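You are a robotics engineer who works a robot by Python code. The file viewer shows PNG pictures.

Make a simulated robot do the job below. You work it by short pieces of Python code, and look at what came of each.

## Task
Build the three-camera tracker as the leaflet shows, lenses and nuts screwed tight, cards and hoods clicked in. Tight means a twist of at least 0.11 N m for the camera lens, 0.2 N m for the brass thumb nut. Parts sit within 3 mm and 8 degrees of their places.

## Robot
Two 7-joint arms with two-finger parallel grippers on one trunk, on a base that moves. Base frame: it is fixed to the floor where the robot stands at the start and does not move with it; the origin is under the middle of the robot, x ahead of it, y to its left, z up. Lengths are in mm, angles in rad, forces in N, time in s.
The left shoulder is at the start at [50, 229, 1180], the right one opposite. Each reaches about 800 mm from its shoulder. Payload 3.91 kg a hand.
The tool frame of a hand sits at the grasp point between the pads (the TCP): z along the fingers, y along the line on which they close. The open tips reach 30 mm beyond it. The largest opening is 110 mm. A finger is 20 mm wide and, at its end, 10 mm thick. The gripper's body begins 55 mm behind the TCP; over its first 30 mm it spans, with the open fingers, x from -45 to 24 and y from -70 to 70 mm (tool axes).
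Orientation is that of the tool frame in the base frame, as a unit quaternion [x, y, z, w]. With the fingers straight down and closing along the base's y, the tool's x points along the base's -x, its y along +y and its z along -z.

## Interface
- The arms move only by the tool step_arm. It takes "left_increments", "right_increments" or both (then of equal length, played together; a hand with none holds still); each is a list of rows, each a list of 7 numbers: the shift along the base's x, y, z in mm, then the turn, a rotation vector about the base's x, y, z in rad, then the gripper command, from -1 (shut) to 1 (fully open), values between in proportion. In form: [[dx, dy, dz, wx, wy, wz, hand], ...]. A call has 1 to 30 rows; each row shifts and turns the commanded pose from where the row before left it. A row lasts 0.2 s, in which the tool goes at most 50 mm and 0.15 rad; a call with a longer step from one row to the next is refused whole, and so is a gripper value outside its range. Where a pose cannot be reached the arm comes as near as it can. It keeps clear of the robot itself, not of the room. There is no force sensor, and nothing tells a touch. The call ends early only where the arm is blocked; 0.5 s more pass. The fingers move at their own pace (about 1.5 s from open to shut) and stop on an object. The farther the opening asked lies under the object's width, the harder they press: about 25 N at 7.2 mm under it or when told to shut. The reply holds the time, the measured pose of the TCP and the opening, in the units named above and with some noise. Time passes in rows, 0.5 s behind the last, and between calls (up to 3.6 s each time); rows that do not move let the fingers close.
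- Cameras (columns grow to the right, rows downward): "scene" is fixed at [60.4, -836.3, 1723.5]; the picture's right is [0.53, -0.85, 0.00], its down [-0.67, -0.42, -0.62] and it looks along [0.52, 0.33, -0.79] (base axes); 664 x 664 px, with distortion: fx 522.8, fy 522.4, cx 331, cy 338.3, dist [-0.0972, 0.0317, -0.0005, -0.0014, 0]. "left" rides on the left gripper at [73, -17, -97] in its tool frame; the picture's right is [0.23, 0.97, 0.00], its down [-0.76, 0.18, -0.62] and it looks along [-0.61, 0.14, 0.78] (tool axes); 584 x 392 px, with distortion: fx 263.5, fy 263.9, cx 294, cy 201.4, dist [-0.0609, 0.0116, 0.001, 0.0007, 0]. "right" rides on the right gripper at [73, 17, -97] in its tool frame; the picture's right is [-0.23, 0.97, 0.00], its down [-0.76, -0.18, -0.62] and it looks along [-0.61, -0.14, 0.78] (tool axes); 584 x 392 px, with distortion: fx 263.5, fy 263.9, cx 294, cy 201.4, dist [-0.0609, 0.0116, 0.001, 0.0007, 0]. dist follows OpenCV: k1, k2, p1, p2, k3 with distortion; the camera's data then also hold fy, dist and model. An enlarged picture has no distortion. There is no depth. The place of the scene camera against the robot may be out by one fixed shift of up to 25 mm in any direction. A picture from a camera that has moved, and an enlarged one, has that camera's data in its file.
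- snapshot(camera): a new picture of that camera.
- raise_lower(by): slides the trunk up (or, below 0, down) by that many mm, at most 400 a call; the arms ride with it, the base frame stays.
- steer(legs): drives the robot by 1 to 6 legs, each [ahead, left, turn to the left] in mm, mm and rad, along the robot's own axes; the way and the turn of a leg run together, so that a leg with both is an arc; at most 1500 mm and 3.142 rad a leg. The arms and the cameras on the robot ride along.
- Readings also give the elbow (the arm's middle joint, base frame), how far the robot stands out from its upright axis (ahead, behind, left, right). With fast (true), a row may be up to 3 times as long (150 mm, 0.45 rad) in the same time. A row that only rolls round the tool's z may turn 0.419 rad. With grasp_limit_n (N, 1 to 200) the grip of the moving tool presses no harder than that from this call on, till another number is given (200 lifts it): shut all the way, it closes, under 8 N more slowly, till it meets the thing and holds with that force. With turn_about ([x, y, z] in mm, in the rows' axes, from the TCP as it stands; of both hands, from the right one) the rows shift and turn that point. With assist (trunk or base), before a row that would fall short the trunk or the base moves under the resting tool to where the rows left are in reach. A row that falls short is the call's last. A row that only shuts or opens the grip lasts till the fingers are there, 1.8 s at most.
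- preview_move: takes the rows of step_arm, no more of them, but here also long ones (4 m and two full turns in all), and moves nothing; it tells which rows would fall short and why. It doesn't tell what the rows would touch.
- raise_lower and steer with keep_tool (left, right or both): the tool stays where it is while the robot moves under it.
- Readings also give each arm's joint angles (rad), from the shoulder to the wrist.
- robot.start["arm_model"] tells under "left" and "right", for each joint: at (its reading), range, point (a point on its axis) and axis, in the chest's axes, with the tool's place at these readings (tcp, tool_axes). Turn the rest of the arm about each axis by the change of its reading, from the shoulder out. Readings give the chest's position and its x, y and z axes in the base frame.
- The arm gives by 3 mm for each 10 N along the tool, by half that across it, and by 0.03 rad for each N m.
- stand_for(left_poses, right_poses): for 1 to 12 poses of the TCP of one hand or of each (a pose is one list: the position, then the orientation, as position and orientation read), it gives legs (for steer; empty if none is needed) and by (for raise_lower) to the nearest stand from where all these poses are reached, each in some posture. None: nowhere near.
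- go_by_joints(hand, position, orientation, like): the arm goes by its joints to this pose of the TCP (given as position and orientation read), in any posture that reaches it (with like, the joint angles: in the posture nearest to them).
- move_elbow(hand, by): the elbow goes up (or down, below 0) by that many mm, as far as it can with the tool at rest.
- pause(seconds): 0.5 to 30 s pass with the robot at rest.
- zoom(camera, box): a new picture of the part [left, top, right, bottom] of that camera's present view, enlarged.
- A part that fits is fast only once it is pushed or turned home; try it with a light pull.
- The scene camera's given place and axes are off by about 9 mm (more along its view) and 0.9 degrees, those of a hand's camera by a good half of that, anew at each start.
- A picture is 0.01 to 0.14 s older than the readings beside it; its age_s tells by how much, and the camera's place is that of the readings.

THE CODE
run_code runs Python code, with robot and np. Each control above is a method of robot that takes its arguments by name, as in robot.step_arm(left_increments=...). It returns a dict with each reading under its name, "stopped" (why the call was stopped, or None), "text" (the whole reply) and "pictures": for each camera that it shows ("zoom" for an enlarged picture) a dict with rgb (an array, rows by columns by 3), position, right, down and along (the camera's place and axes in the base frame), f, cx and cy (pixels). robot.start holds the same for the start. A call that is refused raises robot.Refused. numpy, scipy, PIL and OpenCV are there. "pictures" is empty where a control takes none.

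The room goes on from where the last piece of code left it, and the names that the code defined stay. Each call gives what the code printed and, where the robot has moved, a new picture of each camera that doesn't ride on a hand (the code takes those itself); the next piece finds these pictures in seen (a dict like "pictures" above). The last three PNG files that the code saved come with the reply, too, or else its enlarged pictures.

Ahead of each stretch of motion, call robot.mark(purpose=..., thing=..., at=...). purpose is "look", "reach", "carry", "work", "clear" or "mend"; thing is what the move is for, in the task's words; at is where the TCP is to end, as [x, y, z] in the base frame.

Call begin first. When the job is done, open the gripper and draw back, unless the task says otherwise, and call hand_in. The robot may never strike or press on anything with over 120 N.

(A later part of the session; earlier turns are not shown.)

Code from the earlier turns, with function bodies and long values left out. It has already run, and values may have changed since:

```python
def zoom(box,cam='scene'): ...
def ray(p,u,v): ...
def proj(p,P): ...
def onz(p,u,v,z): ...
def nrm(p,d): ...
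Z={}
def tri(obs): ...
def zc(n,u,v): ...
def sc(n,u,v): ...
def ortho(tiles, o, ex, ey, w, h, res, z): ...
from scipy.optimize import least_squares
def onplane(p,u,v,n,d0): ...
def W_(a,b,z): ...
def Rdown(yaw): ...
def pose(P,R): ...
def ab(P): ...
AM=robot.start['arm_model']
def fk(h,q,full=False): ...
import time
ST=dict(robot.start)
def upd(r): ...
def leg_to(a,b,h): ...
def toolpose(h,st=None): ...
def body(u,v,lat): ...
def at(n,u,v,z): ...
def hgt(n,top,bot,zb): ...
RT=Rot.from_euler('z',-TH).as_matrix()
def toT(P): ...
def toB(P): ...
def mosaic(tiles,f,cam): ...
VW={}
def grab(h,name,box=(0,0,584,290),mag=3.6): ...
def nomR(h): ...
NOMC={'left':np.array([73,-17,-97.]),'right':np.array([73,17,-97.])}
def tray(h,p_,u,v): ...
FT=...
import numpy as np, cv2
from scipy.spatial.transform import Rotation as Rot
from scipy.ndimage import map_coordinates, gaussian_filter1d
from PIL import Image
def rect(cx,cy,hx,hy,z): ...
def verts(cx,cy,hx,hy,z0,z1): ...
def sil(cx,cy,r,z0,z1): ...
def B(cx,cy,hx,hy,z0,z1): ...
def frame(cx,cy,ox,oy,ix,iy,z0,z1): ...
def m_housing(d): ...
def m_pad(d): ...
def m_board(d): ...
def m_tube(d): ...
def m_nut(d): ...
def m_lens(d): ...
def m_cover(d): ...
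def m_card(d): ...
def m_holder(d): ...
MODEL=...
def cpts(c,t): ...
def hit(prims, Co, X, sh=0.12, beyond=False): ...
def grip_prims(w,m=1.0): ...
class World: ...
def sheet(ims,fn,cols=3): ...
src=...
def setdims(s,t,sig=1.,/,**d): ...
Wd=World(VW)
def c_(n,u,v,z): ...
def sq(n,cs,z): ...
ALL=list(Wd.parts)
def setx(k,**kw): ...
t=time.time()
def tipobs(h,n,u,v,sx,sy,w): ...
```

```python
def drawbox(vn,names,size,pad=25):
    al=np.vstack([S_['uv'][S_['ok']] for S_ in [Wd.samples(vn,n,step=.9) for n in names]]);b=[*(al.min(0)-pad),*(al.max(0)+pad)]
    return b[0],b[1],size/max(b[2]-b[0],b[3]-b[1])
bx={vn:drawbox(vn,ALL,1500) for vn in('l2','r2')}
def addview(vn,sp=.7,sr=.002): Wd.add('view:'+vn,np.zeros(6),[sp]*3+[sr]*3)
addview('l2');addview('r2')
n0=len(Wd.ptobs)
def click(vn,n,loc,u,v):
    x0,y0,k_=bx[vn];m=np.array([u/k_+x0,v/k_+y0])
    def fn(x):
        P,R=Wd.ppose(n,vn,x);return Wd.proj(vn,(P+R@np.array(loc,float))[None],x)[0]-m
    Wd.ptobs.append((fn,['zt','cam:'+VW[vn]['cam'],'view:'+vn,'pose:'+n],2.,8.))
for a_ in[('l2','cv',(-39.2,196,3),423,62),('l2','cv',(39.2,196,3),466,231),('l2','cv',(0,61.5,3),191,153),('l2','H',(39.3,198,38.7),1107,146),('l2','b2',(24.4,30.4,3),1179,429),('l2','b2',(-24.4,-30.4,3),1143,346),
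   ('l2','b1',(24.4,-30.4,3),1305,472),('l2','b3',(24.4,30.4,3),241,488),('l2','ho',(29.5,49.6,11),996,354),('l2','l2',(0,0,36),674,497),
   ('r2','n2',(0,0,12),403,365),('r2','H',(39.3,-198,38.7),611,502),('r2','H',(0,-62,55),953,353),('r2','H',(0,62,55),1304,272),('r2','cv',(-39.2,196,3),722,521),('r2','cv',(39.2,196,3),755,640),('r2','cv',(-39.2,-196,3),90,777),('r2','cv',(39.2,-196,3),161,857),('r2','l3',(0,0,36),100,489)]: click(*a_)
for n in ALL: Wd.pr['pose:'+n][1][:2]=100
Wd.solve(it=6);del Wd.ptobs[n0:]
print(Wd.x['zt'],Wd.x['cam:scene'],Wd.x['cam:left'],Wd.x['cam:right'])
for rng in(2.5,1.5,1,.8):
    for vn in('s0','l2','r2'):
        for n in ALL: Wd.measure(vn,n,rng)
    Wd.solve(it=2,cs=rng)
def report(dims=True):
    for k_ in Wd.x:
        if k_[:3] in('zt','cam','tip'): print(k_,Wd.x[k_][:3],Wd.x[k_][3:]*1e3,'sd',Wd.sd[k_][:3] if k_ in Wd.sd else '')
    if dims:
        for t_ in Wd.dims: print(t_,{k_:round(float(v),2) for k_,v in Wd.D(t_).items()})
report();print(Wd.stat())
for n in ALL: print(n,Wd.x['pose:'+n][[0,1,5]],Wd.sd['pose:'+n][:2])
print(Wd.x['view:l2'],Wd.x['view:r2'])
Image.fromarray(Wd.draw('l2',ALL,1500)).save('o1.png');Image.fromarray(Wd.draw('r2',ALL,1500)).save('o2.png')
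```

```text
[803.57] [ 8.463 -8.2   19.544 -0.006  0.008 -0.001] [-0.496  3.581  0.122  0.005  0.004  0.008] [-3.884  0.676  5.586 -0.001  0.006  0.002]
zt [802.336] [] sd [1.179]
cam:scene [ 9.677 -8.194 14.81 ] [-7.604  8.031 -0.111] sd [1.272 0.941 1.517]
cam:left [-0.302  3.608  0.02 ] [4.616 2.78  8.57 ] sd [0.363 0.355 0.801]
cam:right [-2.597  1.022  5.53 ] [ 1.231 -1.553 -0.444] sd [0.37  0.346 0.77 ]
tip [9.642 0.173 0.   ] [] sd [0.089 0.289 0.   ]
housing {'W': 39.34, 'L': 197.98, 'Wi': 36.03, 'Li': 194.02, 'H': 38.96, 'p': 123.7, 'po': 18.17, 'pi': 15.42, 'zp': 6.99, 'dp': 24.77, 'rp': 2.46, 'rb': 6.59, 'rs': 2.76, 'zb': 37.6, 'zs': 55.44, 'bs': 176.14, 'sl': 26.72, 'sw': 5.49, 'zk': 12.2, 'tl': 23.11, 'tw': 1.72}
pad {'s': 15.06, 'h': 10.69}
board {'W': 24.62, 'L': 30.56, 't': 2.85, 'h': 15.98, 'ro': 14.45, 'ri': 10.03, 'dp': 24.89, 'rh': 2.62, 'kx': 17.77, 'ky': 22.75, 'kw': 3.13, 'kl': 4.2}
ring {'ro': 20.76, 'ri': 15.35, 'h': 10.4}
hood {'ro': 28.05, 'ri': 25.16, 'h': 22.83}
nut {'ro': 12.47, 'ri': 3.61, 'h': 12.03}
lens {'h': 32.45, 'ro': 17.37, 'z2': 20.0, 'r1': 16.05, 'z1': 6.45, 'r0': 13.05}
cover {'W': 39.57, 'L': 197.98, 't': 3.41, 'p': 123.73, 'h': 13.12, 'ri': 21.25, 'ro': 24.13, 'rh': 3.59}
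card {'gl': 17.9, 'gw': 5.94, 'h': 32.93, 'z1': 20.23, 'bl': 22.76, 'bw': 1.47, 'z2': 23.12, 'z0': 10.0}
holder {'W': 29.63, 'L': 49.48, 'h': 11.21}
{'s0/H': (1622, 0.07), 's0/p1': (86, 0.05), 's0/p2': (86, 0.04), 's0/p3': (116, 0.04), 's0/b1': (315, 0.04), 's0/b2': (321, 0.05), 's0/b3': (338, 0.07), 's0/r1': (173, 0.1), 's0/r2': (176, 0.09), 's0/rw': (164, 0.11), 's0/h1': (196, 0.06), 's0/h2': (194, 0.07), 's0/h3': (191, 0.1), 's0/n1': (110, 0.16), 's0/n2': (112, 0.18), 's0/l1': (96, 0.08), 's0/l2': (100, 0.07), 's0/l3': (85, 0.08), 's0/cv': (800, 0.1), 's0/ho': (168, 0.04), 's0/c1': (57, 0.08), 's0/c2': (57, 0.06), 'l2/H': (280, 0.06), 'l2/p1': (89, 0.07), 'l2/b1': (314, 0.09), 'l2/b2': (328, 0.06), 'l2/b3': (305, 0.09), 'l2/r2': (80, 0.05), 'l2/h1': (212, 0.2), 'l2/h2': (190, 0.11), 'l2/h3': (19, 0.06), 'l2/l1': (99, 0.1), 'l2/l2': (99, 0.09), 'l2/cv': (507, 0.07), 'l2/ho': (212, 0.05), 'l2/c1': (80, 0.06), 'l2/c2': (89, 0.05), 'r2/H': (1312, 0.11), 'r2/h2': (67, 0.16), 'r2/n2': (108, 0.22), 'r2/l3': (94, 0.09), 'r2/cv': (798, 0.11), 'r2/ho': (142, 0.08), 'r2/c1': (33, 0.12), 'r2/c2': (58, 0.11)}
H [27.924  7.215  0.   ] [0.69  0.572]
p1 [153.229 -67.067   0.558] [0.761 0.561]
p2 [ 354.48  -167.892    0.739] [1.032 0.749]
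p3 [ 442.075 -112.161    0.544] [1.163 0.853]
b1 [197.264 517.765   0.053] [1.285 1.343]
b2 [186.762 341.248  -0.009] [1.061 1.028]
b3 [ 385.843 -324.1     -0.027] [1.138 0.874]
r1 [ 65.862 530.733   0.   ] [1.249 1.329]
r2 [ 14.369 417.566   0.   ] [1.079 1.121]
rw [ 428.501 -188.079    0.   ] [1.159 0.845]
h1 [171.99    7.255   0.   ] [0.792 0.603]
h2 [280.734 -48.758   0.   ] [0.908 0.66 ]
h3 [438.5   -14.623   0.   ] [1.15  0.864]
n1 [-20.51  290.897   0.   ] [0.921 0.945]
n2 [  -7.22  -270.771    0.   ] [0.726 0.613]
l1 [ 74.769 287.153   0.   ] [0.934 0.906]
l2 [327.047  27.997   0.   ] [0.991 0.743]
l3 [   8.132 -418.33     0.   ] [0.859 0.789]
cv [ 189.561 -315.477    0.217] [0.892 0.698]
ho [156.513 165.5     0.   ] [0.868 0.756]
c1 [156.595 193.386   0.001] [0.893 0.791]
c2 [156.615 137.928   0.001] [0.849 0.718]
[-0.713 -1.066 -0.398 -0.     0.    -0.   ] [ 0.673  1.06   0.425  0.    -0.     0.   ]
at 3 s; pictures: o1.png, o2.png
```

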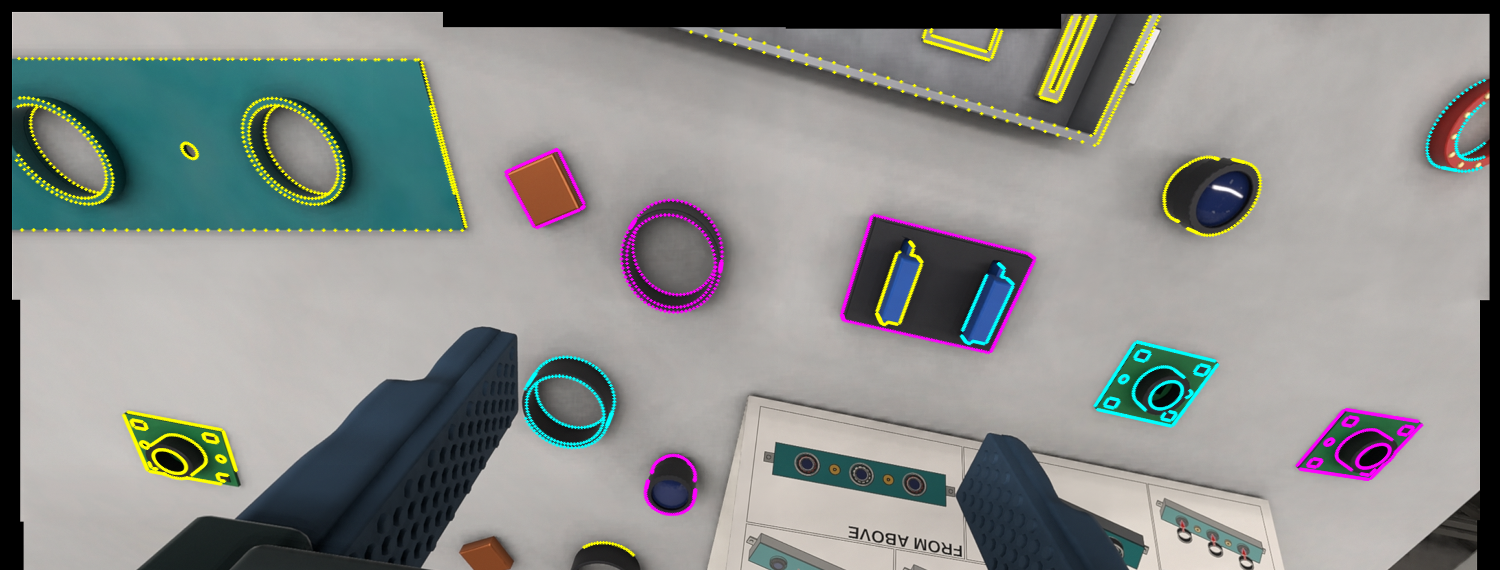

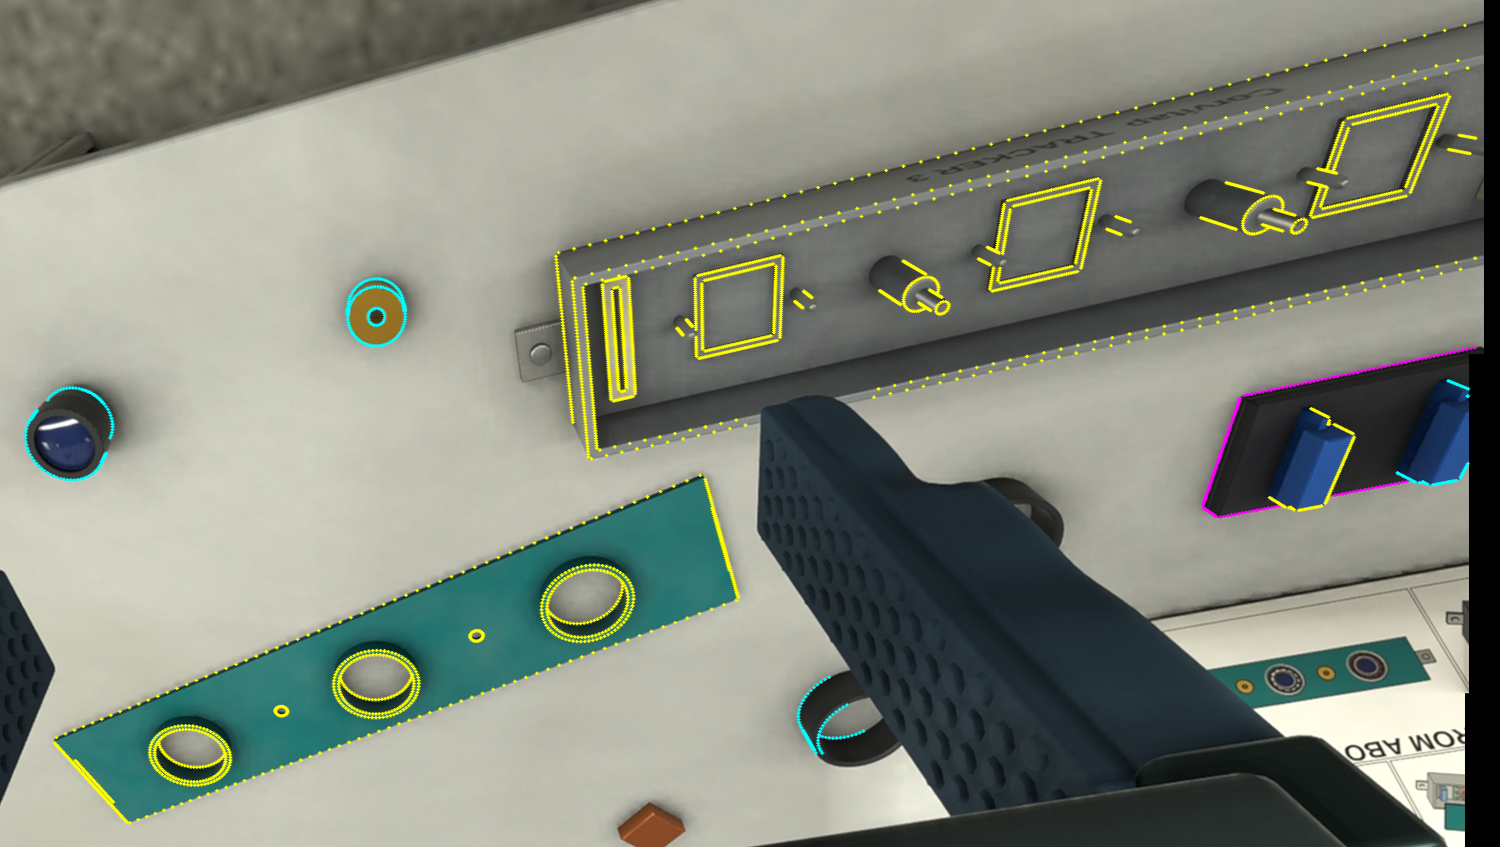

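```python
RD=np.diag([-1,1,-1.])
def Rof(p): return Rot.from_rotvec([p[4],p[5],0]).as_matrix()@Rot.from_rotvec([0,0,p[3]]).as_matrix()@RD
def p6(P,R,near=0.):
    M=R@RD;z=M[:,2];ax=np.cross([0,0,1.],z);s=np.linalg.norm(ax);tv=ax/(s+1e-12)*np.arctan2(s,z[2])
    Y=Rot.from_rotvec(-tv).as_matrix()@M;yaw=np.arctan2(Y[1,0],Y[0,0]);yaw=near+(yaw-near+np.pi)%(2*np.pi)-np.pi
    return np.array([*P,yaw,tv[0],tv[1]])
def reading(h,near=None):
    P,R=toolpose(h);return p6(toT(P),RT@R.as_matrix(),CMD[h][3] if near is None else near)
CMD={h:reading(h,0.) for h in('left','right')};OFF={h:np.zeros(6) for h in CMD};GR={'left':110.,'right':110.}
for h in CMD: CMD[h][4:]=0
def now(h): return CMD[h]+OFF[h]
def P6(a,b,z,yaw=0,ta=0,tb=0): return np.array([a,b,z,np.radians(yaw),ta,tb],float)
def path(h,wps,v=45,blend=25,vend=8,wmax=.14,n=None):
    pts=[CMD[h]]+[np.array(w,float)-OFF[h] for w in wps]
    sc=np.array([1,1,1,v/wmax,v/wmax,v/wmax])
    def dist(d): return max(np.linalg.norm(d[:3]),np.linalg.norm(d[3:])*v/wmax)
    dense=[pts[0]]
    for i in range(1,len(pts)):
        if i<len(pts)-1:
            d0,d1=pts[i]-pts[i-1],pts[i+1]-pts[i];l0,l1=np.linalg.norm(d0[:3])+1e-6,np.linalg.norm(d1[:3])+1e-6
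            A=pts[i]-d0*min(blend/l0,.5 if i>1 else .8);Bq=pts[i]+d1*min(blend/l1,.5 if i<len(pts)-2 else .8)
            dense+=[(1-t)**2*A+2*t*(1-t)*pts[i]+t*t*Bq for t in np.linspace(0,1,9)]
        else: dense.append(pts[i])
    dense=np.array(dense);s=np.r_[0,np.cumsum([dist(d)+1e-9 for d in np.diff(dense,axis=0)])];Lt=s[-1]
    def prof(m): i=np.arange(m);return np.minimum(np.minimum(v,.4*v*(i+1)),vend*(1+1.3*(m-1-i)))
    m=1
    while prof(m).sum()<Lt: m+=1
    if n: m=max(m,n)
    ss=np.cumsum(prof(m));ss=ss/ss[-1]*Lt
    return [np.array([np.interp(x,s,dense[:,j]) for j in range(6)]) for x in ss]
def rows_of(h,poses,g):
    rows=[];c=CMD[h];g=g if hasattr(g,'__len__') else [g]*len(poses)
    for p_,gi in zip(poses,g):
        w=RT.T@Rot.from_matrix(Rof(p_)@Rof(c).T).as_rotvec();d=RT.T@(p_[:3]-c[:3]);rows.append([*map(float,d),*map(float,w),float(np.clip(gi/55-1,-1,1))]);c=p_
    return rows
def play(d,dry=False,**kw):
    # d: hand -> (poses, grip)
    n=max(len(v[0]) for v in d.values());R={}
    for h,(ps,g) in d.items():
        g=GR[h] if g is None else g;g=list(g) if hasattr(g,'__len__') else [g]*len(ps)
        ps=list(ps)+[ps[-1]]*(n-len(ps));g=g+[g[-1]]*(n-len(g));d[h]=(ps,g);R[h+'_increments']=rows_of(h,ps,g)
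    if dry:
        k_=int(np.ceil(n/30));RR={}
        for h,(ps,g) in d.items():
            ii=list(range(n-1,-1,-k_))[::-1];RR[h+'_increments']=rows_of(h,[ps[i] for i in ii],[g[i] for i in ii])
        t=robot.preview_move(**RR)['text'];print('preview',n,'rows:',t);return t
    for i in range(0,n,30):
        r=upd(robot.step_arm(**{k_:v[i:i+30] for k_,v in R.items()},**kw))
        for h,(ps,g) in d.items(): j=min(i+30,n)-1;CMD[h]=ps[j].copy();GR[h]=g[j]
        if r['stopped'] or 'short' in r['text']: print(r['text']);raise RuntimeError('stopped')
    for h in d: show(h)
    return r
def show(h): print(h,'t',ST['clock'],'now',now(h)[:3].round(1),round(np.degrees(now(h)[3]),1),'read-cmd',((reading(h)-CMD[h])*[1,1,1,1e3,1e3,1e3]).round(1),'w',ST[h+'_gripper_width'],'q',np.round(ST[h+'_joint angles'],2),'elb',toT(ST[h+'_elbow']).round(),'chest z',ST['chest position'][2])
def move(h,wps,g=None,dry=False,v=45,blend=25,vend=8,n=None,**kw):
    ps=path(h,wps,v,blend,vend,n=n)
    if not dry and len(ps)>4:
        t=robot.preview_move(**{h+'_increments':rows_of(h,ps[::-1][::int(np.ceil(len(ps)/30))][::-1],GR[h])})['text']
        if 'would fall short' in t: print(t);raise RuntimeError('preview')
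    return play({h:(ps,g)},dry,**kw)
def grip(h,w,**kw): return play({h:([CMD[h].copy()],w)},**kw)
def mark(pu,thing,p_): robot.mark(purpose=pu,thing=thing,at=[round(float(x),1) for x in toB(p_[:3])])
def chest(stand=None,dz=0):
    if stand is None: return toT(ST['chest position']),RT@np.array(ST['chest axes']).T
    return np.array([stand[0],stand[1],1180+dz]),Rot.from_euler('z',stand[2],degrees=True).as_matrix()
def ik(h,p_,q0,stand=None,dz=0,elb=None):
    Pc,Rc=chest(stand,dz);Pt=Rc.T@(p_[:3]-Pc);Rt=Rc.T@Rof(p_);lo,hi=np.array(AM[h]['range']).T
    def f(q):
        P,R,pts=fk(h,q,True);return np.r_[P-Pt,300*Rot.from_matrix(R@Rt.T).as_rotvec(),(q-q0)*.3,0 if elb is None else .05*(pts[3][2]+Pc[2]-elb)]
    r=least_squares(f,np.clip(q0,lo+.02,hi-.02),bounds=(lo+.01,hi-.01));return r.x,np.linalg.norm(r.fun[:6]),Rc@fk(h,r.x,True)[2][3]+Pc
def X(n):
    P,R=Wd.ppose(n);return np.array([*P,np.arctan2(R[1,0],R[0,0])])
def ZT_(): return float(Wd.x['zt'][0])
print(CMD)
tgt=P6(153.2,-67,ZT_()+34.5+70,-58)
for elb in(1050,1100,1150):
    print(ik('right',tgt,np.array([.8,.6,1.2,1.6,-1,1.4,-1.5]),elb=elb))
move('left',[P6(67,341,980,90)],g=50,dry=True)
```

```text
{'left': array([ 133.704,   49.191, 1092.5  ,   -0.002,    0.   ,    0.   ]), 'right': array([ -63.462, -264.189, 1146.1  ,   -0.005,    0.   ,    0.   ])}
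(array([ 1.077,  0.403, -1.113,  1.492, -2.049,  1.76 , -1.196]), np.float64(0.0008142122573411468), array([ -37.531, -294.591, 1049.585]))
(array([ 1.273,  0.461, -1.405,  1.493, -1.838,  1.58 , -1.125]), np.float64(0.0009057687033334403), array([ -24.246, -309.733, 1099.422]))
(array([ 1.471,  0.465, -1.691,  1.493, -1.649,  1.4  , -1.094]), np.float64(0.0010078222008541569), array([ -14.722, -310.857, 1149.292]))
preview 14 rows: every row is in reach
at 3 s; pictures: scene
```

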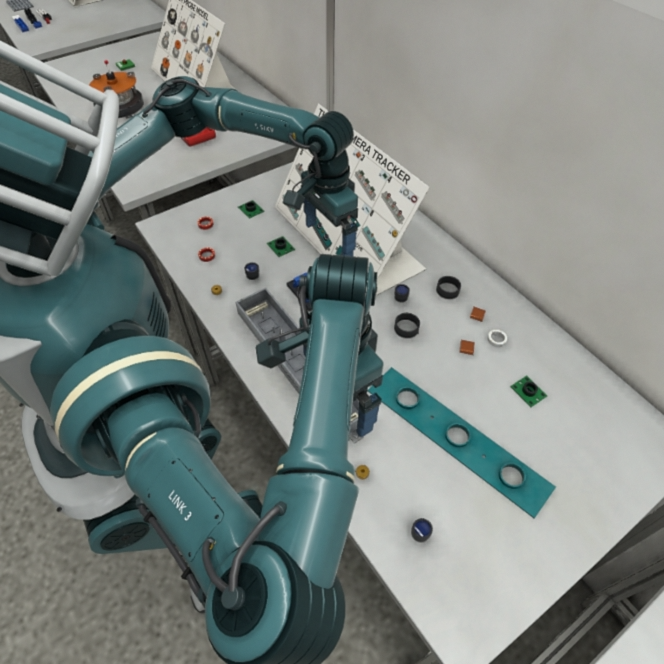

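```python
tgt=P6(153.2,-67,ZT_()+34.5+90,-58)
q1,_,_=ik('right',tgt,np.array([1.2,.5,-1.3,1.5,-1.8,1.6,-1.1]),elb=1110);q0=np.array(ST['right_joint angles'])
Pc,Rc=chest()
for s in np.linspace(0,1,9):
    P,R,pts=fk('right',q0+(q1-q0)*s,True);print((Rc@P+Pc).round(),(Rc@R)[:,2].round(2),(Rc@pts[3]+Pc).round())
```

```text
[ -64. -265. 1146.] [ 0. -0. -1.] [-273. -477. 1293.]
[ -38. -299. 1127.] [ 0.05  0.15 -0.99] [-286. -493. 1239.]
[ -11. -316. 1092.] [ 0.07  0.28 -0.96] [-280. -498. 1182.]
[  19. -309. 1049.] [ 0.05  0.38 -0.92] [-255. -492. 1130.]
[  52. -277. 1007.] [ 0.01  0.44 -0.9 ] [-214. -474. 1091.]
[  84. -226.  972.] [-0.05  0.43 -0.9 ] [-164. -445. 1068.]
[ 109. -166.  947.] [-0.1   0.36 -0.93] [-111. -407. 1064.]
[ 131. -110.  932.] [-0.09  0.21 -0.97] [ -62. -362. 1079.]
[153. -67. 927.] [-0. -0. -1.] [ -22. -311. 1110.]
at 3 s; pictures: none, as the robot has not moved
```

```python
pl=P6(67,341,980,90)
mark('clear','left hand aside, toward the camera boards',pl)
play({'left':(path('left',[pl]),50),'right':([CMD['right'].copy()],50)})
def gojoints(h,p_,q):
    c=p_-OFF[h]
    r=upd(robot.go_by_joints(hand=h,position=[float(x) for x in toB(c[:3])],orientation=[float(x) for x in Rot.from_matrix(RT.T@Rof(c)).as_quat()],like=[float(x) for x in q]));CMD[h]=c;show(h);return r
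mark('reach','first copper pad',P6(153.2,-67,ZT_()+34.5))
r=gojoints('right',tgt,q1);print(r['text'])
def look(h,name,parts,box=(0,0,584,290),mag=3.6,rngs=(3.5,2,1.2,.8),setoff=True,held=(),freep=()):
    v=grab(h,name,box,mag);v['nR']=nomR(h);v['nC']=NOMC[h];v['occ']=[n for n in Wd.parts if Wd.parts[n]['on'] and Wd.parts[n]['frame']!='tool']+list(held);v['cmd']=CMD[h].copy()
    addview(name);parts=[n for n in (parts or v['occ'])]
    for rng in rngs:
        for n in parts: Wd.measure(name,n,rng)
        Wd.solve(free=['view:'+name]+['pose:'+n for n in freep],keys=[(name,n) for n in parts],it=2,cs=rng)
    v['parts']=parts
    if setoff: setOFF(h,name)
    print(Wd.stat([(name,n) for n in parts]));return v
def setOFF(h,name):
    v=VW[name];tp=p6(*Wd.tool(name),v['cmd'][3]);OFF[h]=tp-v['cmd'];s6=[1,1,1,1e3,1e3,1e3]
    print(name,'true-cmd',(OFF[h]*s6).round(2),'view corr',(Wd.x['view:'+name]*s6).round(2),'true-read',((tp-p6(v['tP'],v['tR'],tp[3]))*s6).round(2))
look('right','r3',None);look('left','l3',None)
Image.fromarray(Wd.draw('r3',ALL,1400)).save('o1.png');Image.fromarray(Wd.draw('l3',ALL,1400)).save('o2.png')
```

```text
left t 5.8 now [ 67. 341. 980.] 90.0 read-cmd [ 1.1 -0.2 -0.6 -5.  -5.5 -1.1] w 49.8 q [ 1.75  1.15 -1.82  1.97 -1.53  1.46 -0.76] elb [-155.  545. 1200.] chest z 1179.0
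right t 5.8 now [ -63.5 -264.2 1146.1] -0.3 read-cmd [-0.1 -0.   0.   0.   2.   0.4] w 49.8 q [-0.08  1.92  0.56  2.28 -1.    1.68 -2.29] elb [-274. -477. 1291.] chest z 1179.0
right t 9.5 now [153.2 -67.  926.8] -58.0 read-cmd [-0.2 -0.7  0.5  2.4  0.6  1.9] w 49.8 q [ 1.31  0.47 -1.39  1.51 -1.81  1.61 -1.12] elb [ -21. -311. 1110.] chest z 1180.3
clock: 9.5
left_position: [759.5, -155.6, 979.4]
left_orientation: [-0.544, 0.839, -0.001, -0.002]
left_gripper_width: 49.8
left_joint angles: [1.749, 1.147, -1.82, 1.967, -1.536, 1.461, -0.764]
left_elbow: [640.4, 119.2, 1204.0]
right_position: [672.9, -563.5, 927.3]
right_orientation: [0.653, 0.757, 0.0, -0.001]
right_gripper_width: 49.8
right_joint angles: [1.306, 0.466, -1.393, 1.508, -1.808, 1.613, -1.121]
right_elbow: [415.8, -716.1, 1109.6]
trunk travel left (down, up): [-400.0, 103.0]
robot x, y, heading: [257.7, -263.7, -0.422]
stands out: [561.0, 295.0, 570.0, 417.0]
chest position: [260.1, -263.0, 1180.3]
chest axes: [[0.9139, -0.406, -0.0001], [0.406, 0.9139, 0.0], [0.0001, 0.0, 1.0]]
r3 true-cmd [-1.59 -1.98  1.37  1.74 -0.79 -0.07] view corr [-2.44 -0.63  2.59  0.11 -2.24 -0.99] true-read [-1.41 -1.27  0.91 -0.65 -1.38 -1.98]
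{'r3/H': (629, 0.16), 'r3/p1': (91, 0.08), 'r3/h1': (124, 0.24), 'r3/h2': (182, 0.06), 'r3/h3': (46, 0.03), 'r3/n2': (75, 0.24), 'r3/l2': (65, 0.15), 'r3/cv': (205, 0.18)}
l3 true-cmd [  1.3   -2.57  -1.08 -10.03  -9.92  -0.74] view corr [ 0.15 -0.73 -0.27 -7.83 -2.16 -3.83] true-read [-0.06 -2.18 -0.48 -3.36 -5.48 -1.27]
{'l3/b1': (96, 0.33), 'l3/b2': (200, 0.17), 'l3/r1': (20, 0.36), 'l3/r2': (100, 0.41), 'l3/n1': (52, 0.39), 'l3/l1': (47, 0.29)}
at 10 s; pictures: scene, o1.png, o2.png
```

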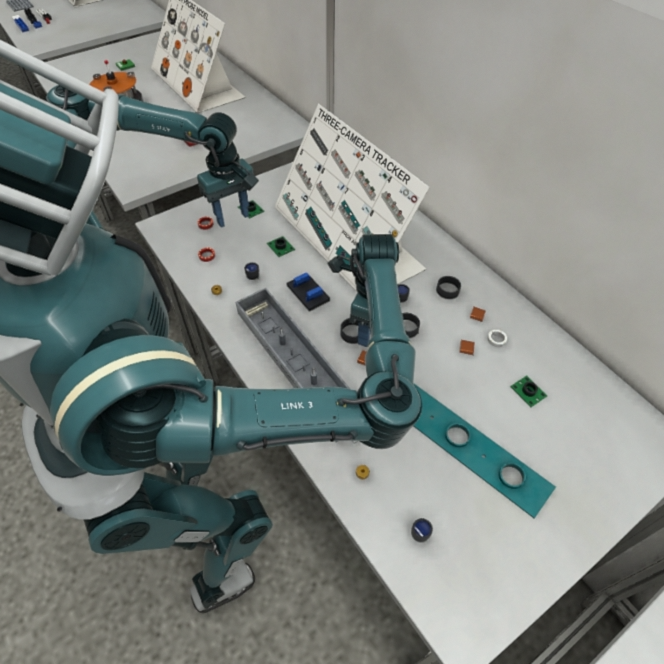

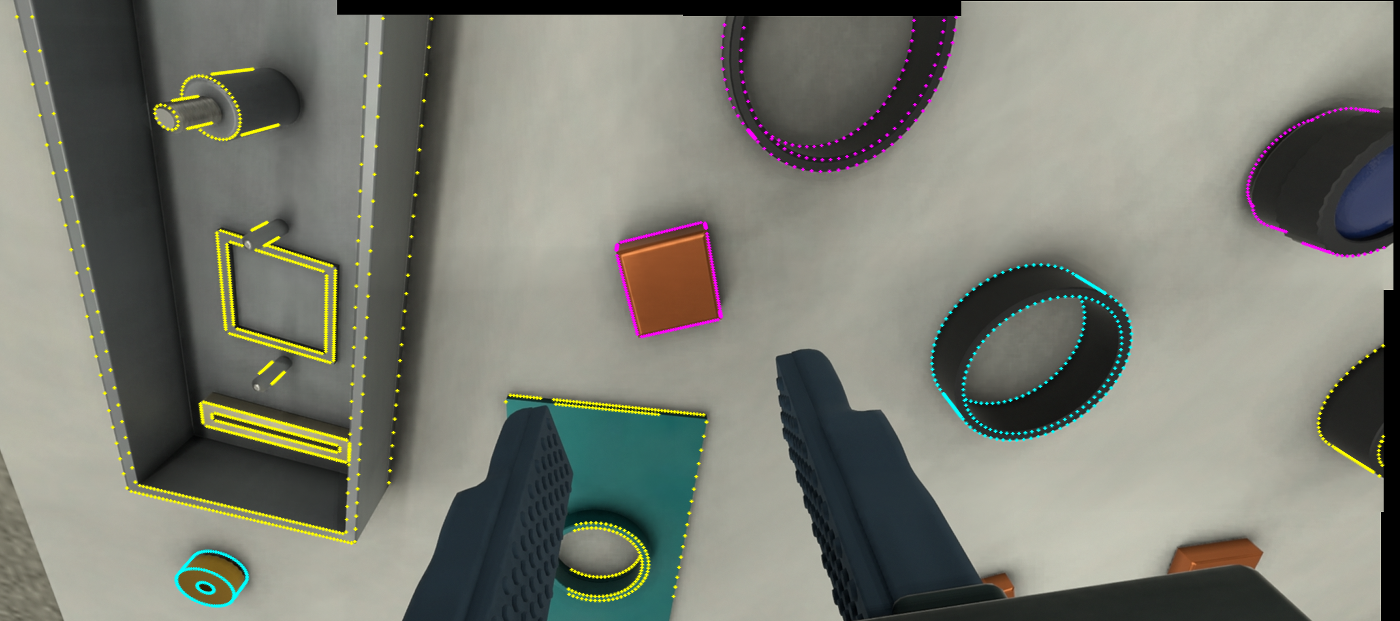

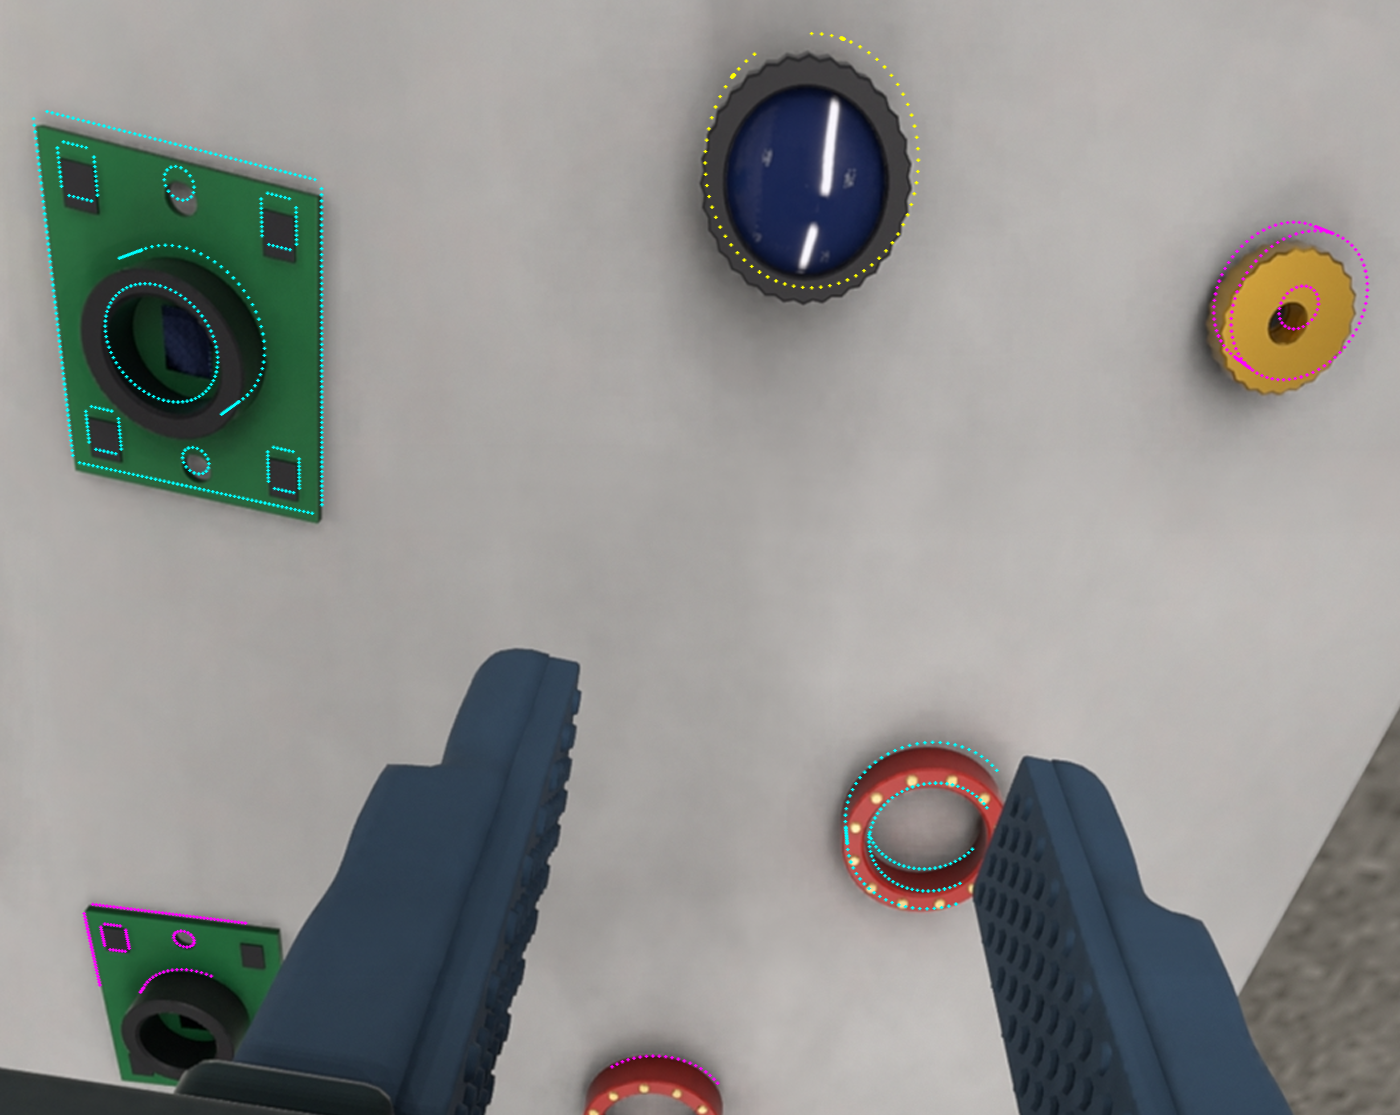

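```python
def grads(vn):
    v=VW[vn]
    if 'gx' not in v:
        im=cv2.GaussianBlur(v['rgb'],(0,0),2.0).astype(np.float32);v['gx']=cv2.Sobel(im,-1,1,0,scale=1/8).astype(np.float16);v['gy']=cv2.Sobel(im,-1,0,1,scale=1/8).astype(np.float16)
    return v['gx'],v['gy']
def coarse(vn,parts,key,R=8,st=.5,zs=(0,)):
    gx,gy=grads(vn);Xs=[];N=[]
    for n in parts:
        S_=Wd.samples(vn,n);P,Rp=Wd.ppose(n,vn);Xs.append(S_['X'][S_['ok']]@Rp.T+P);N.append(S_['nr'][S_['ok']])
    Xs=np.vstack(Xs);N=np.vstack(N);k_=max(1,len(Xs)//700);Xs=Xs[::k_];N=N[::k_];best=(-1,None);H_,W2=gx.shape[:2]
    if len(Xs)<8: return np.zeros(3)
    C,Rc=Wd.cam(vn);v=VW[vn]
    for dz in zs:
      for da in np.arange(-R,R+.01,st):
        for db in np.arange(-R,R+.01,st):
            Y=(Xs+[da,db,dz]-C)@Rc;u=np.clip((v['f']*Y[:,0]/Y[:,2]+v['cx']+.5).astype(int),0,W2-1);w=np.clip((v['f']*Y[:,1]/Y[:,2]+v['cy']+.5).astype(int),0,H_-1)
            s=np.sqrt(np.minimum(np.abs(gx[w,u].astype(np.float32)*N[:,:1]+gy[w,u].astype(np.float32)*N[:,1:]).mean(1),8)).mean()
            if s>best[0]: best=(s,np.array([da,db,dz]))
    d=best[1]
    if key[:4]=='view': Wd.x[key][:3]-=d
    else:
        n=key[5:];fr=Wd.parts[n]['frame'];Rf=np.eye(3) if fr=='table' else (Wd.tool(vn)[1]@RD if fr=='tool' else Wd.ppose(fr,vn)[1]);Wd.x[key][:3]+=Rf.T@d
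    del v['gx'],v['gy']
    return d
def refit(name,parts,rngs=(2,1.2,.8),freep=()):
    for rng in rngs:
        for n in parts: Wd.measure(name,n,rng)
        Wd.solve(free=['view:'+name]+['pose:'+n for n in freep],keys=[(name,n) for n in parts],it=2,cs=rng)
def look(h,name,parts=None,box=(0,0,584,290),mag=3.6,setoff=True,held=(),R=6):
    v=grab(h,name,box,mag);v['nR']=nomR(h);v['nC']=NOMC[h];v['occ']=[n for n in Wd.parts if Wd.parts[n]['on'] and Wd.parts[n]['frame']!='tool'];v['cmd']=CMD[h].copy()
    parts=list(parts or v['occ']);v['occ']+=list(held);addview(name,*VS);v['parts']=parts
    coarse(name,parts,'view:'+name,R);refit(name,parts)
    if setoff: setOFF(h,name)
    print(Wd.stat([(name,n) for n in parts]));return v
VS=(.7,.002)
Wd.x['view:l3'][:]=0;print(coarse('l3',ALL,'view:l3'));refit('l3',ALL)
def glob(views=None,rngs=(1.2,.8)):
    for rng in rngs:
        for vn in (views or []):
            for n in VW[vn].get('parts',ALL): Wd.measure(vn,n,rng)
        Wd.solve(it=2,cs=rng)
glob(['s0','l2','r2','l3','r3'],(2,1.2,.8))
report();print(Wd.stat([k_ for k_ in Wd.blocks if k_[0] in('l3','r3')]))
s6=np.array([1,1,1,1e3,1e3,1e3])
for vn in('l2','r2','l3','r3'):
    v=VW[vn];tp=p6(*Wd.tool(vn));print(vn,(Wd.x['view:'+vn]*s6).round(2),((tp-p6(v['tP'],v['tR'],tp[3]))*s6).round(2))
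setOFF('right','r3');setOFF('left','l3');print(X('p1'),X('H'))
```

```text
[-0.5  4.5  0. ]
zt [799.901] [] sd [0.825]
cam:scene [10.466 -8.534 10.861] [-8.087  7.291 -0.882] sd [1.046 0.786 1.245]
cam:left [-0.33   3.794 -0.528] [5.376 3.092 8.503] sd [0.279 0.273 0.622]
cam:right [-2.764  1.093  4.819] [ 0.931 -0.794 -0.365] sd [0.267 0.261 0.604]
tip [9.686 0.404 0.   ] [] sd [0.083 0.226 0.   ]
housing {'W': 39.53, 'L': 199.08, 'Wi': 36.19, 'Li': 195.02, 'H': 39.38, 'p': 124.43, 'po': 18.28, 'pi': 15.5, 'zp': 7.13, 'dp': 24.84, 'rp': 2.44, 'rb': 6.74, 'rs': 2.87, 'zb': 38.04, 'zs': 55.87, 'bs': 177.11, 'sl': 26.88, 'sw': 5.56, 'zk': 12.46, 'tl': 23.23, 'tw': 1.7}
pad {'s': 15.16, 'h': 10.64}
board {'W': 24.78, 'L': 30.76, 't': 2.78, 'h': 15.98, 'ro': 14.55, 'ri': 10.11, 'dp': 24.99, 'rh': 2.69, 'kx': 17.88, 'ky': 22.85, 'kw': 3.15, 'kl': 4.2}
ring {'ro': 20.87, 'ri': 15.44, 'h': 10.53}
hood {'ro': 28.36, 'ri': 24.88, 'h': 22.22}
nut {'ro': 12.48, 'ri': 3.6, 'h': 12.24}
lens {'h': 32.56, 'ro': 17.47, 'z2': 20.0, 'r1': 16.11, 'z1': 6.41, 'r0': 12.74}
cover {'W': 39.79, 'L': 199.21, 't': 3.47, 'p': 124.47, 'h': 13.27, 'ri': 21.39, 'ro': 24.28, 'rh': 3.61}
card {'gl': 18.0, 'gw': 5.98, 'h': 33.08, 'z1': 20.32, 'bl': 22.89, 'bw': 1.48, 'z2': 23.23, 'z0': 10.0}
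holder {'W': 29.8, 'L': 49.77, 'h': 11.27}
{'r3/H': (655, 0.08), 'r3/p1': (91, 0.06), 'r3/h1': (114, 0.05), 'r3/h2': (201, 0.12), 'r3/h3': (45, 0.05), 'r3/n2': (110, 0.24), 'r3/l2': (65, 0.09), 'r3/cv': (207, 0.08), 'l3/b1': (94, 0.05), 'l3/b2': (341, 0.05), 'l3/r1': (18, 0.03), 'l3/r2': (136, 0.06), 'l3/n1': (110, 0.23), 'l3/l1': (73, 0.13)}
l2 [ 0.03  0.37 -1.14 -0.29 -0.66  0.5 ] [ 0.57 -0.31 -0.82 -1.98 -0.31  0.45]
r2 [ 0.79  0.72  0.01 -0.79  0.61  0.97] [-0.38  0.22 -1.33 -0.59 -1.81 -0.85]
l3 [ 0.36 -1.48  0.05 -1.15  0.35 -0.65] [ 0.15 -2.93 -0.18 -0.17  1.21  1.21]
r3 [-1.22  0.38  1.1  -0.22 -0.49 -0.55] [-0.18 -0.25 -0.58 -0.21 -1.7  -0.22]
r3 true-cmd [-0.37 -0.96 -0.12  2.18 -1.12  1.69] view corr [-1.22  0.38  1.1  -0.22 -0.49 -0.55] true-read [-0.18 -0.25 -0.58 -0.21 -1.7  -0.22]
l3 true-cmd [ 1.51 -3.33 -0.78 -6.83 -3.23  1.74] view corr [ 0.36 -1.48  0.05 -1.15  0.35 -0.65] true-read [ 0.15 -2.93 -0.18 -0.17  1.21  1.21]
[154.404 -66.23  799.901   0.56 ] [ 28.239   8.252 799.901   0.001]
at 10 s; pictures: none, as the robot has not moved
```

```python
def addview(vn,sp=.65,sr=.0015):
    v=VW[vn];R=v['R']@v['nR'].T;P=v['C']-R@v['nC']
    m=np.r_[(v['tP']-P)/2,Rot.from_matrix(v['tR']@R.T).as_rotvec()/2]
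    old=Wd.x.get('view:'+vn);Wd.add('view:'+vn,m,[sp]*3+[sr]*3)
    if old is not None: Wd.x['view:'+vn]=old
VS=(.65,.0015)
for vn in('l2','r2','l3','r3'): addview(vn)
Wd.solve(it=2,cs=.8);report(False);setOFF('right','r3');setOFF('left','l3')
def grasped(h,n,name,box=(100,40,480,270),mag=4.5):
    # picture with the part gripped and still on its support: gives its pose in the tool frame
    t=Wd.parts[n]['t'];e=Wd.x['pose:'+n].copy();g=n+'g'
    Wd.parts[n]['on']=False;Wd.part(g,t,e[0],e[1],e[2],e[5],sig=[1.5,1.5,1e-3,1e-5,1e-5,1e-5 if t in('ring','hood','nut','lens') else .03]);Wd.parts[g]['on']=False
    v=grab(h,name,(0,0,584,290),3.6);v['nR']=nomR(h);v['nC']=NOMC[h];v['cmd']=CMD[h].copy()
    st=[k_ for k_ in Wd.parts if Wd.parts[k_]['on'] and Wd.parts[k_]['frame']!='tool'];v['occ']=st+[g];addview(name);v['parts']=st+[g]
    Wd.x['view:'+name]=Wd.pr['view:'+name][0].copy()
    P,R=Wd.tool(name);pe=now(h);Wd.x['view:'+name][:3]+=(pe[:3]-P)*.5
    coarse(name,st,'view:'+name,2.5);refit(name,st,(1.5,.8))
    coarse(name,[g],'pose:'+g,2.5);refit(name,st+[g],(1.2,.8,.6),freep=[g]);setOFF(h,name)
    P,R=Wd.tool(name);Rf=R@RD;Pp,Rp=Wd.ppose(g);q_=p6(Rf.T@(Pp-P),Rf.T@Rp@RD)
    if t in('ring','hood','nut','lens'): q_=p6(Rf.T@(Pp-P),Rf.T@Rof(np.r_[0,0,0,now(h)[3],0,0]))
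    hn=n+'h';Wd.parts[hn]=dict(t=t,frame='tool',on=False);Wd.add('pose:'+hn,[*q_[:3],q_[4],q_[5],q_[3]],[.4,.4,.3,.01,.01,1e-5 if t in('ring','hood','nut','lens') else .01])
    print(Wd.stat([(name,k_) for k_ in v['parts']]));print('held',hn,Wd.x['pose:'+hn]*s6,'moved by',(Wd.x['pose:'+g]-e)*s6)
    return hn
x=X('p1');pg=P6(x[0],x[1],ZT_()+34.5,np.degrees(x[3])-90)
mark('reach','first copper pad',pg)
move('right',[pg+[0,0,40,0,0,0],pg],g=44,v=30,vend=4)
grip('right',0)
hn=grasped('right','p1','r4')
Image.fromarray(Wd.draw('r4',VW['r4']['parts'],1400)).save('o1.png')
```

```text
zt [800.376] [] sd [0.793]
cam:scene [10.266 -9.086 10.509] [-8.095  7.217 -1.051] sd [0.985 0.765 1.186]
cam:left [-0.291  3.828 -0.782] [5.246 2.89  8.724] sd [0.232 0.234 0.604]
cam:right [-2.68   1.024  4.672] [ 0.385 -1.225 -0.582] sd [0.22  0.223 0.587]
tip [9.7   0.474 0.   ] [] sd [0.082 0.22  0.   ]
r3 true-cmd [-0.41 -0.65  0.3   2.48 -0.3   1.46] view corr [-1.26  0.69  1.52  0.6  -0.72 -0.25] true-read [-0.23  0.06 -0.17  0.09 -0.89 -0.46]
l3 true-cmd [ 1.33 -2.71 -0.49 -6.4  -3.69  1.48] view corr [ 0.18 -0.86  0.34 -1.6   0.09 -0.22] true-read [-0.03 -2.31  0.11  0.26  0.76  0.95]
right t 11.2 now [154.4 -65.8 834.9] -57.9 read-cmd [-0.2 -0.2  0.9  3.1  0.3  3.4] w 43.9 q [ 1.17  0.42 -1.47  1.39 -1.92  1.44 -1.17] elb [ -28. -297. 1069.] chest z 1180.3
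right t 12.2 now [154.4 -65.8 834.9] -57.9 read-cmd [-0.3 -0.1  0.8  3.1  0.3  3.4] w 0.0 q [ 1.17  0.42 -1.47  1.39 -1.92  1.44 -1.17] elb [ -28. -297. 1069.] chest z 1180.3
r4 true-cmd [-0.98 -0.27  0.36  4.42 -1.33  1.55] view corr [-1.92  1.35  1.42 -2.57 -3.19  0.36] true-read [-0.64 -0.22 -0.46  1.36 -1.62 -1.82]
{'r4/H': (369, 0.13), 'r4/h1': (126, 0.11), 'r4/h2': (75, 0.05), 'r4/cv': (30, 0.12), 'r4/p1g': (14, 0.14)}
held p1h [   4.454    1.48   -34.566    0.633    0.823 1564.663] moved by [ 3.054 -2.641  0.     0.     0.    -4.195]
at 12 s; pictures: scene, o1.png
```

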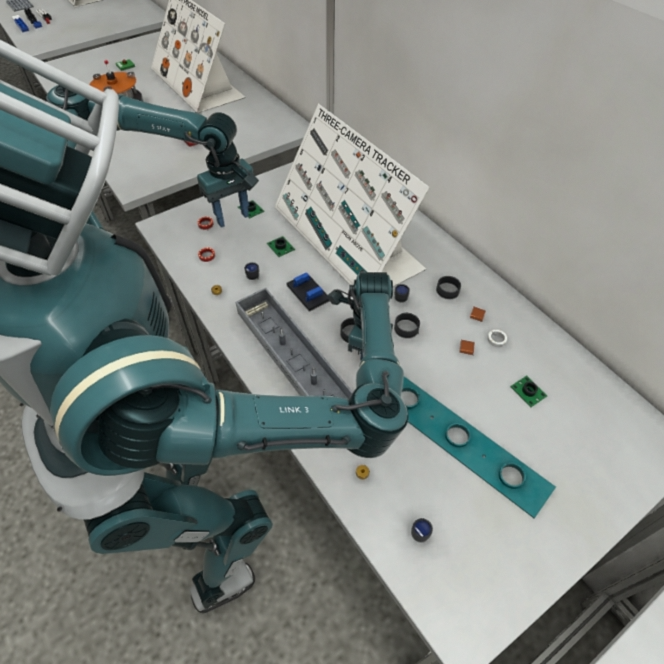

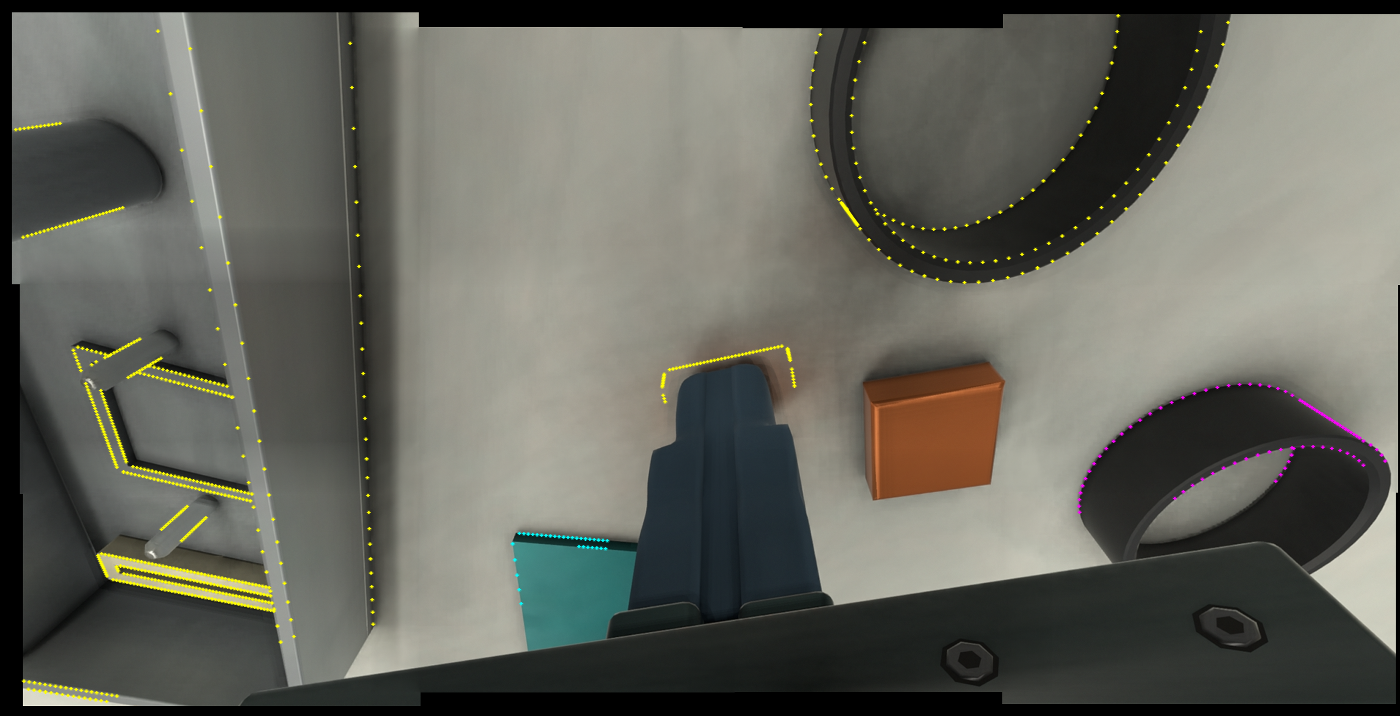

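```python
for k_ in [k_ for k_ in Wd.blocks if k_[1]=='p1g']: del Wd.blocks[k_]
x0,y0,k_=drawbox('r4',VW['r4']['parts'],1400)
Q=np.array([Wd.back('r4',u/k_+x0,v/k_+y0,ZT_()+10.6) for u,v in[(872,403),(1004,382),(990,484),(874,500)]]);print(Q,Q.mean(0),np.linalg.norm(Q-np.roll(Q,1,0),axis=1))
def scene_view(name,box):
    t=zoom(box);v=mosaic([t],t['f'],'scene');v['occ']=[n for n in Wd.parts if Wd.parts[n]['on']];VW[name]=v;return v
scene_view('s1',[185,150,295,260])
def finger_marks(h,w):
    p_=now(h);R=Rof(p_);return [p_[:3]+R@np.array([sx*9.7,sy*(w/2+dy),30]) for sx in(-1,1) for sy in(-1,1) for dy in(0,10)]
Image.fromarray(Wd.draw('s1',[],1000,marks=finger_marks('left',50),box=(50,200,500,550))).save('o1.png')
P,R=Wd.tool('r4')
mk=[P+R@np.array([9.7,y,30]) for y in(-10,0,10)]
c=Wd.proj('r4',np.array(mk[1:2]))[0]
Image.fromarray(Wd.draw('r4',[],1300,marks=mk,box=(c[0]-200,c[1]-120,c[0]+500,c[1]+330),gain=1.3)).save('o2.png')
```

```text
[[183.863 -50.752 810.976]
 [209.344 -36.225 810.976]
 [223.926 -61.888 810.976]
 [198.405 -76.349 810.976]] [203.885 -56.303 810.976] [29.439 29.331 29.517 29.334]
at 12 s; pictures: o1.png, o2.png
```

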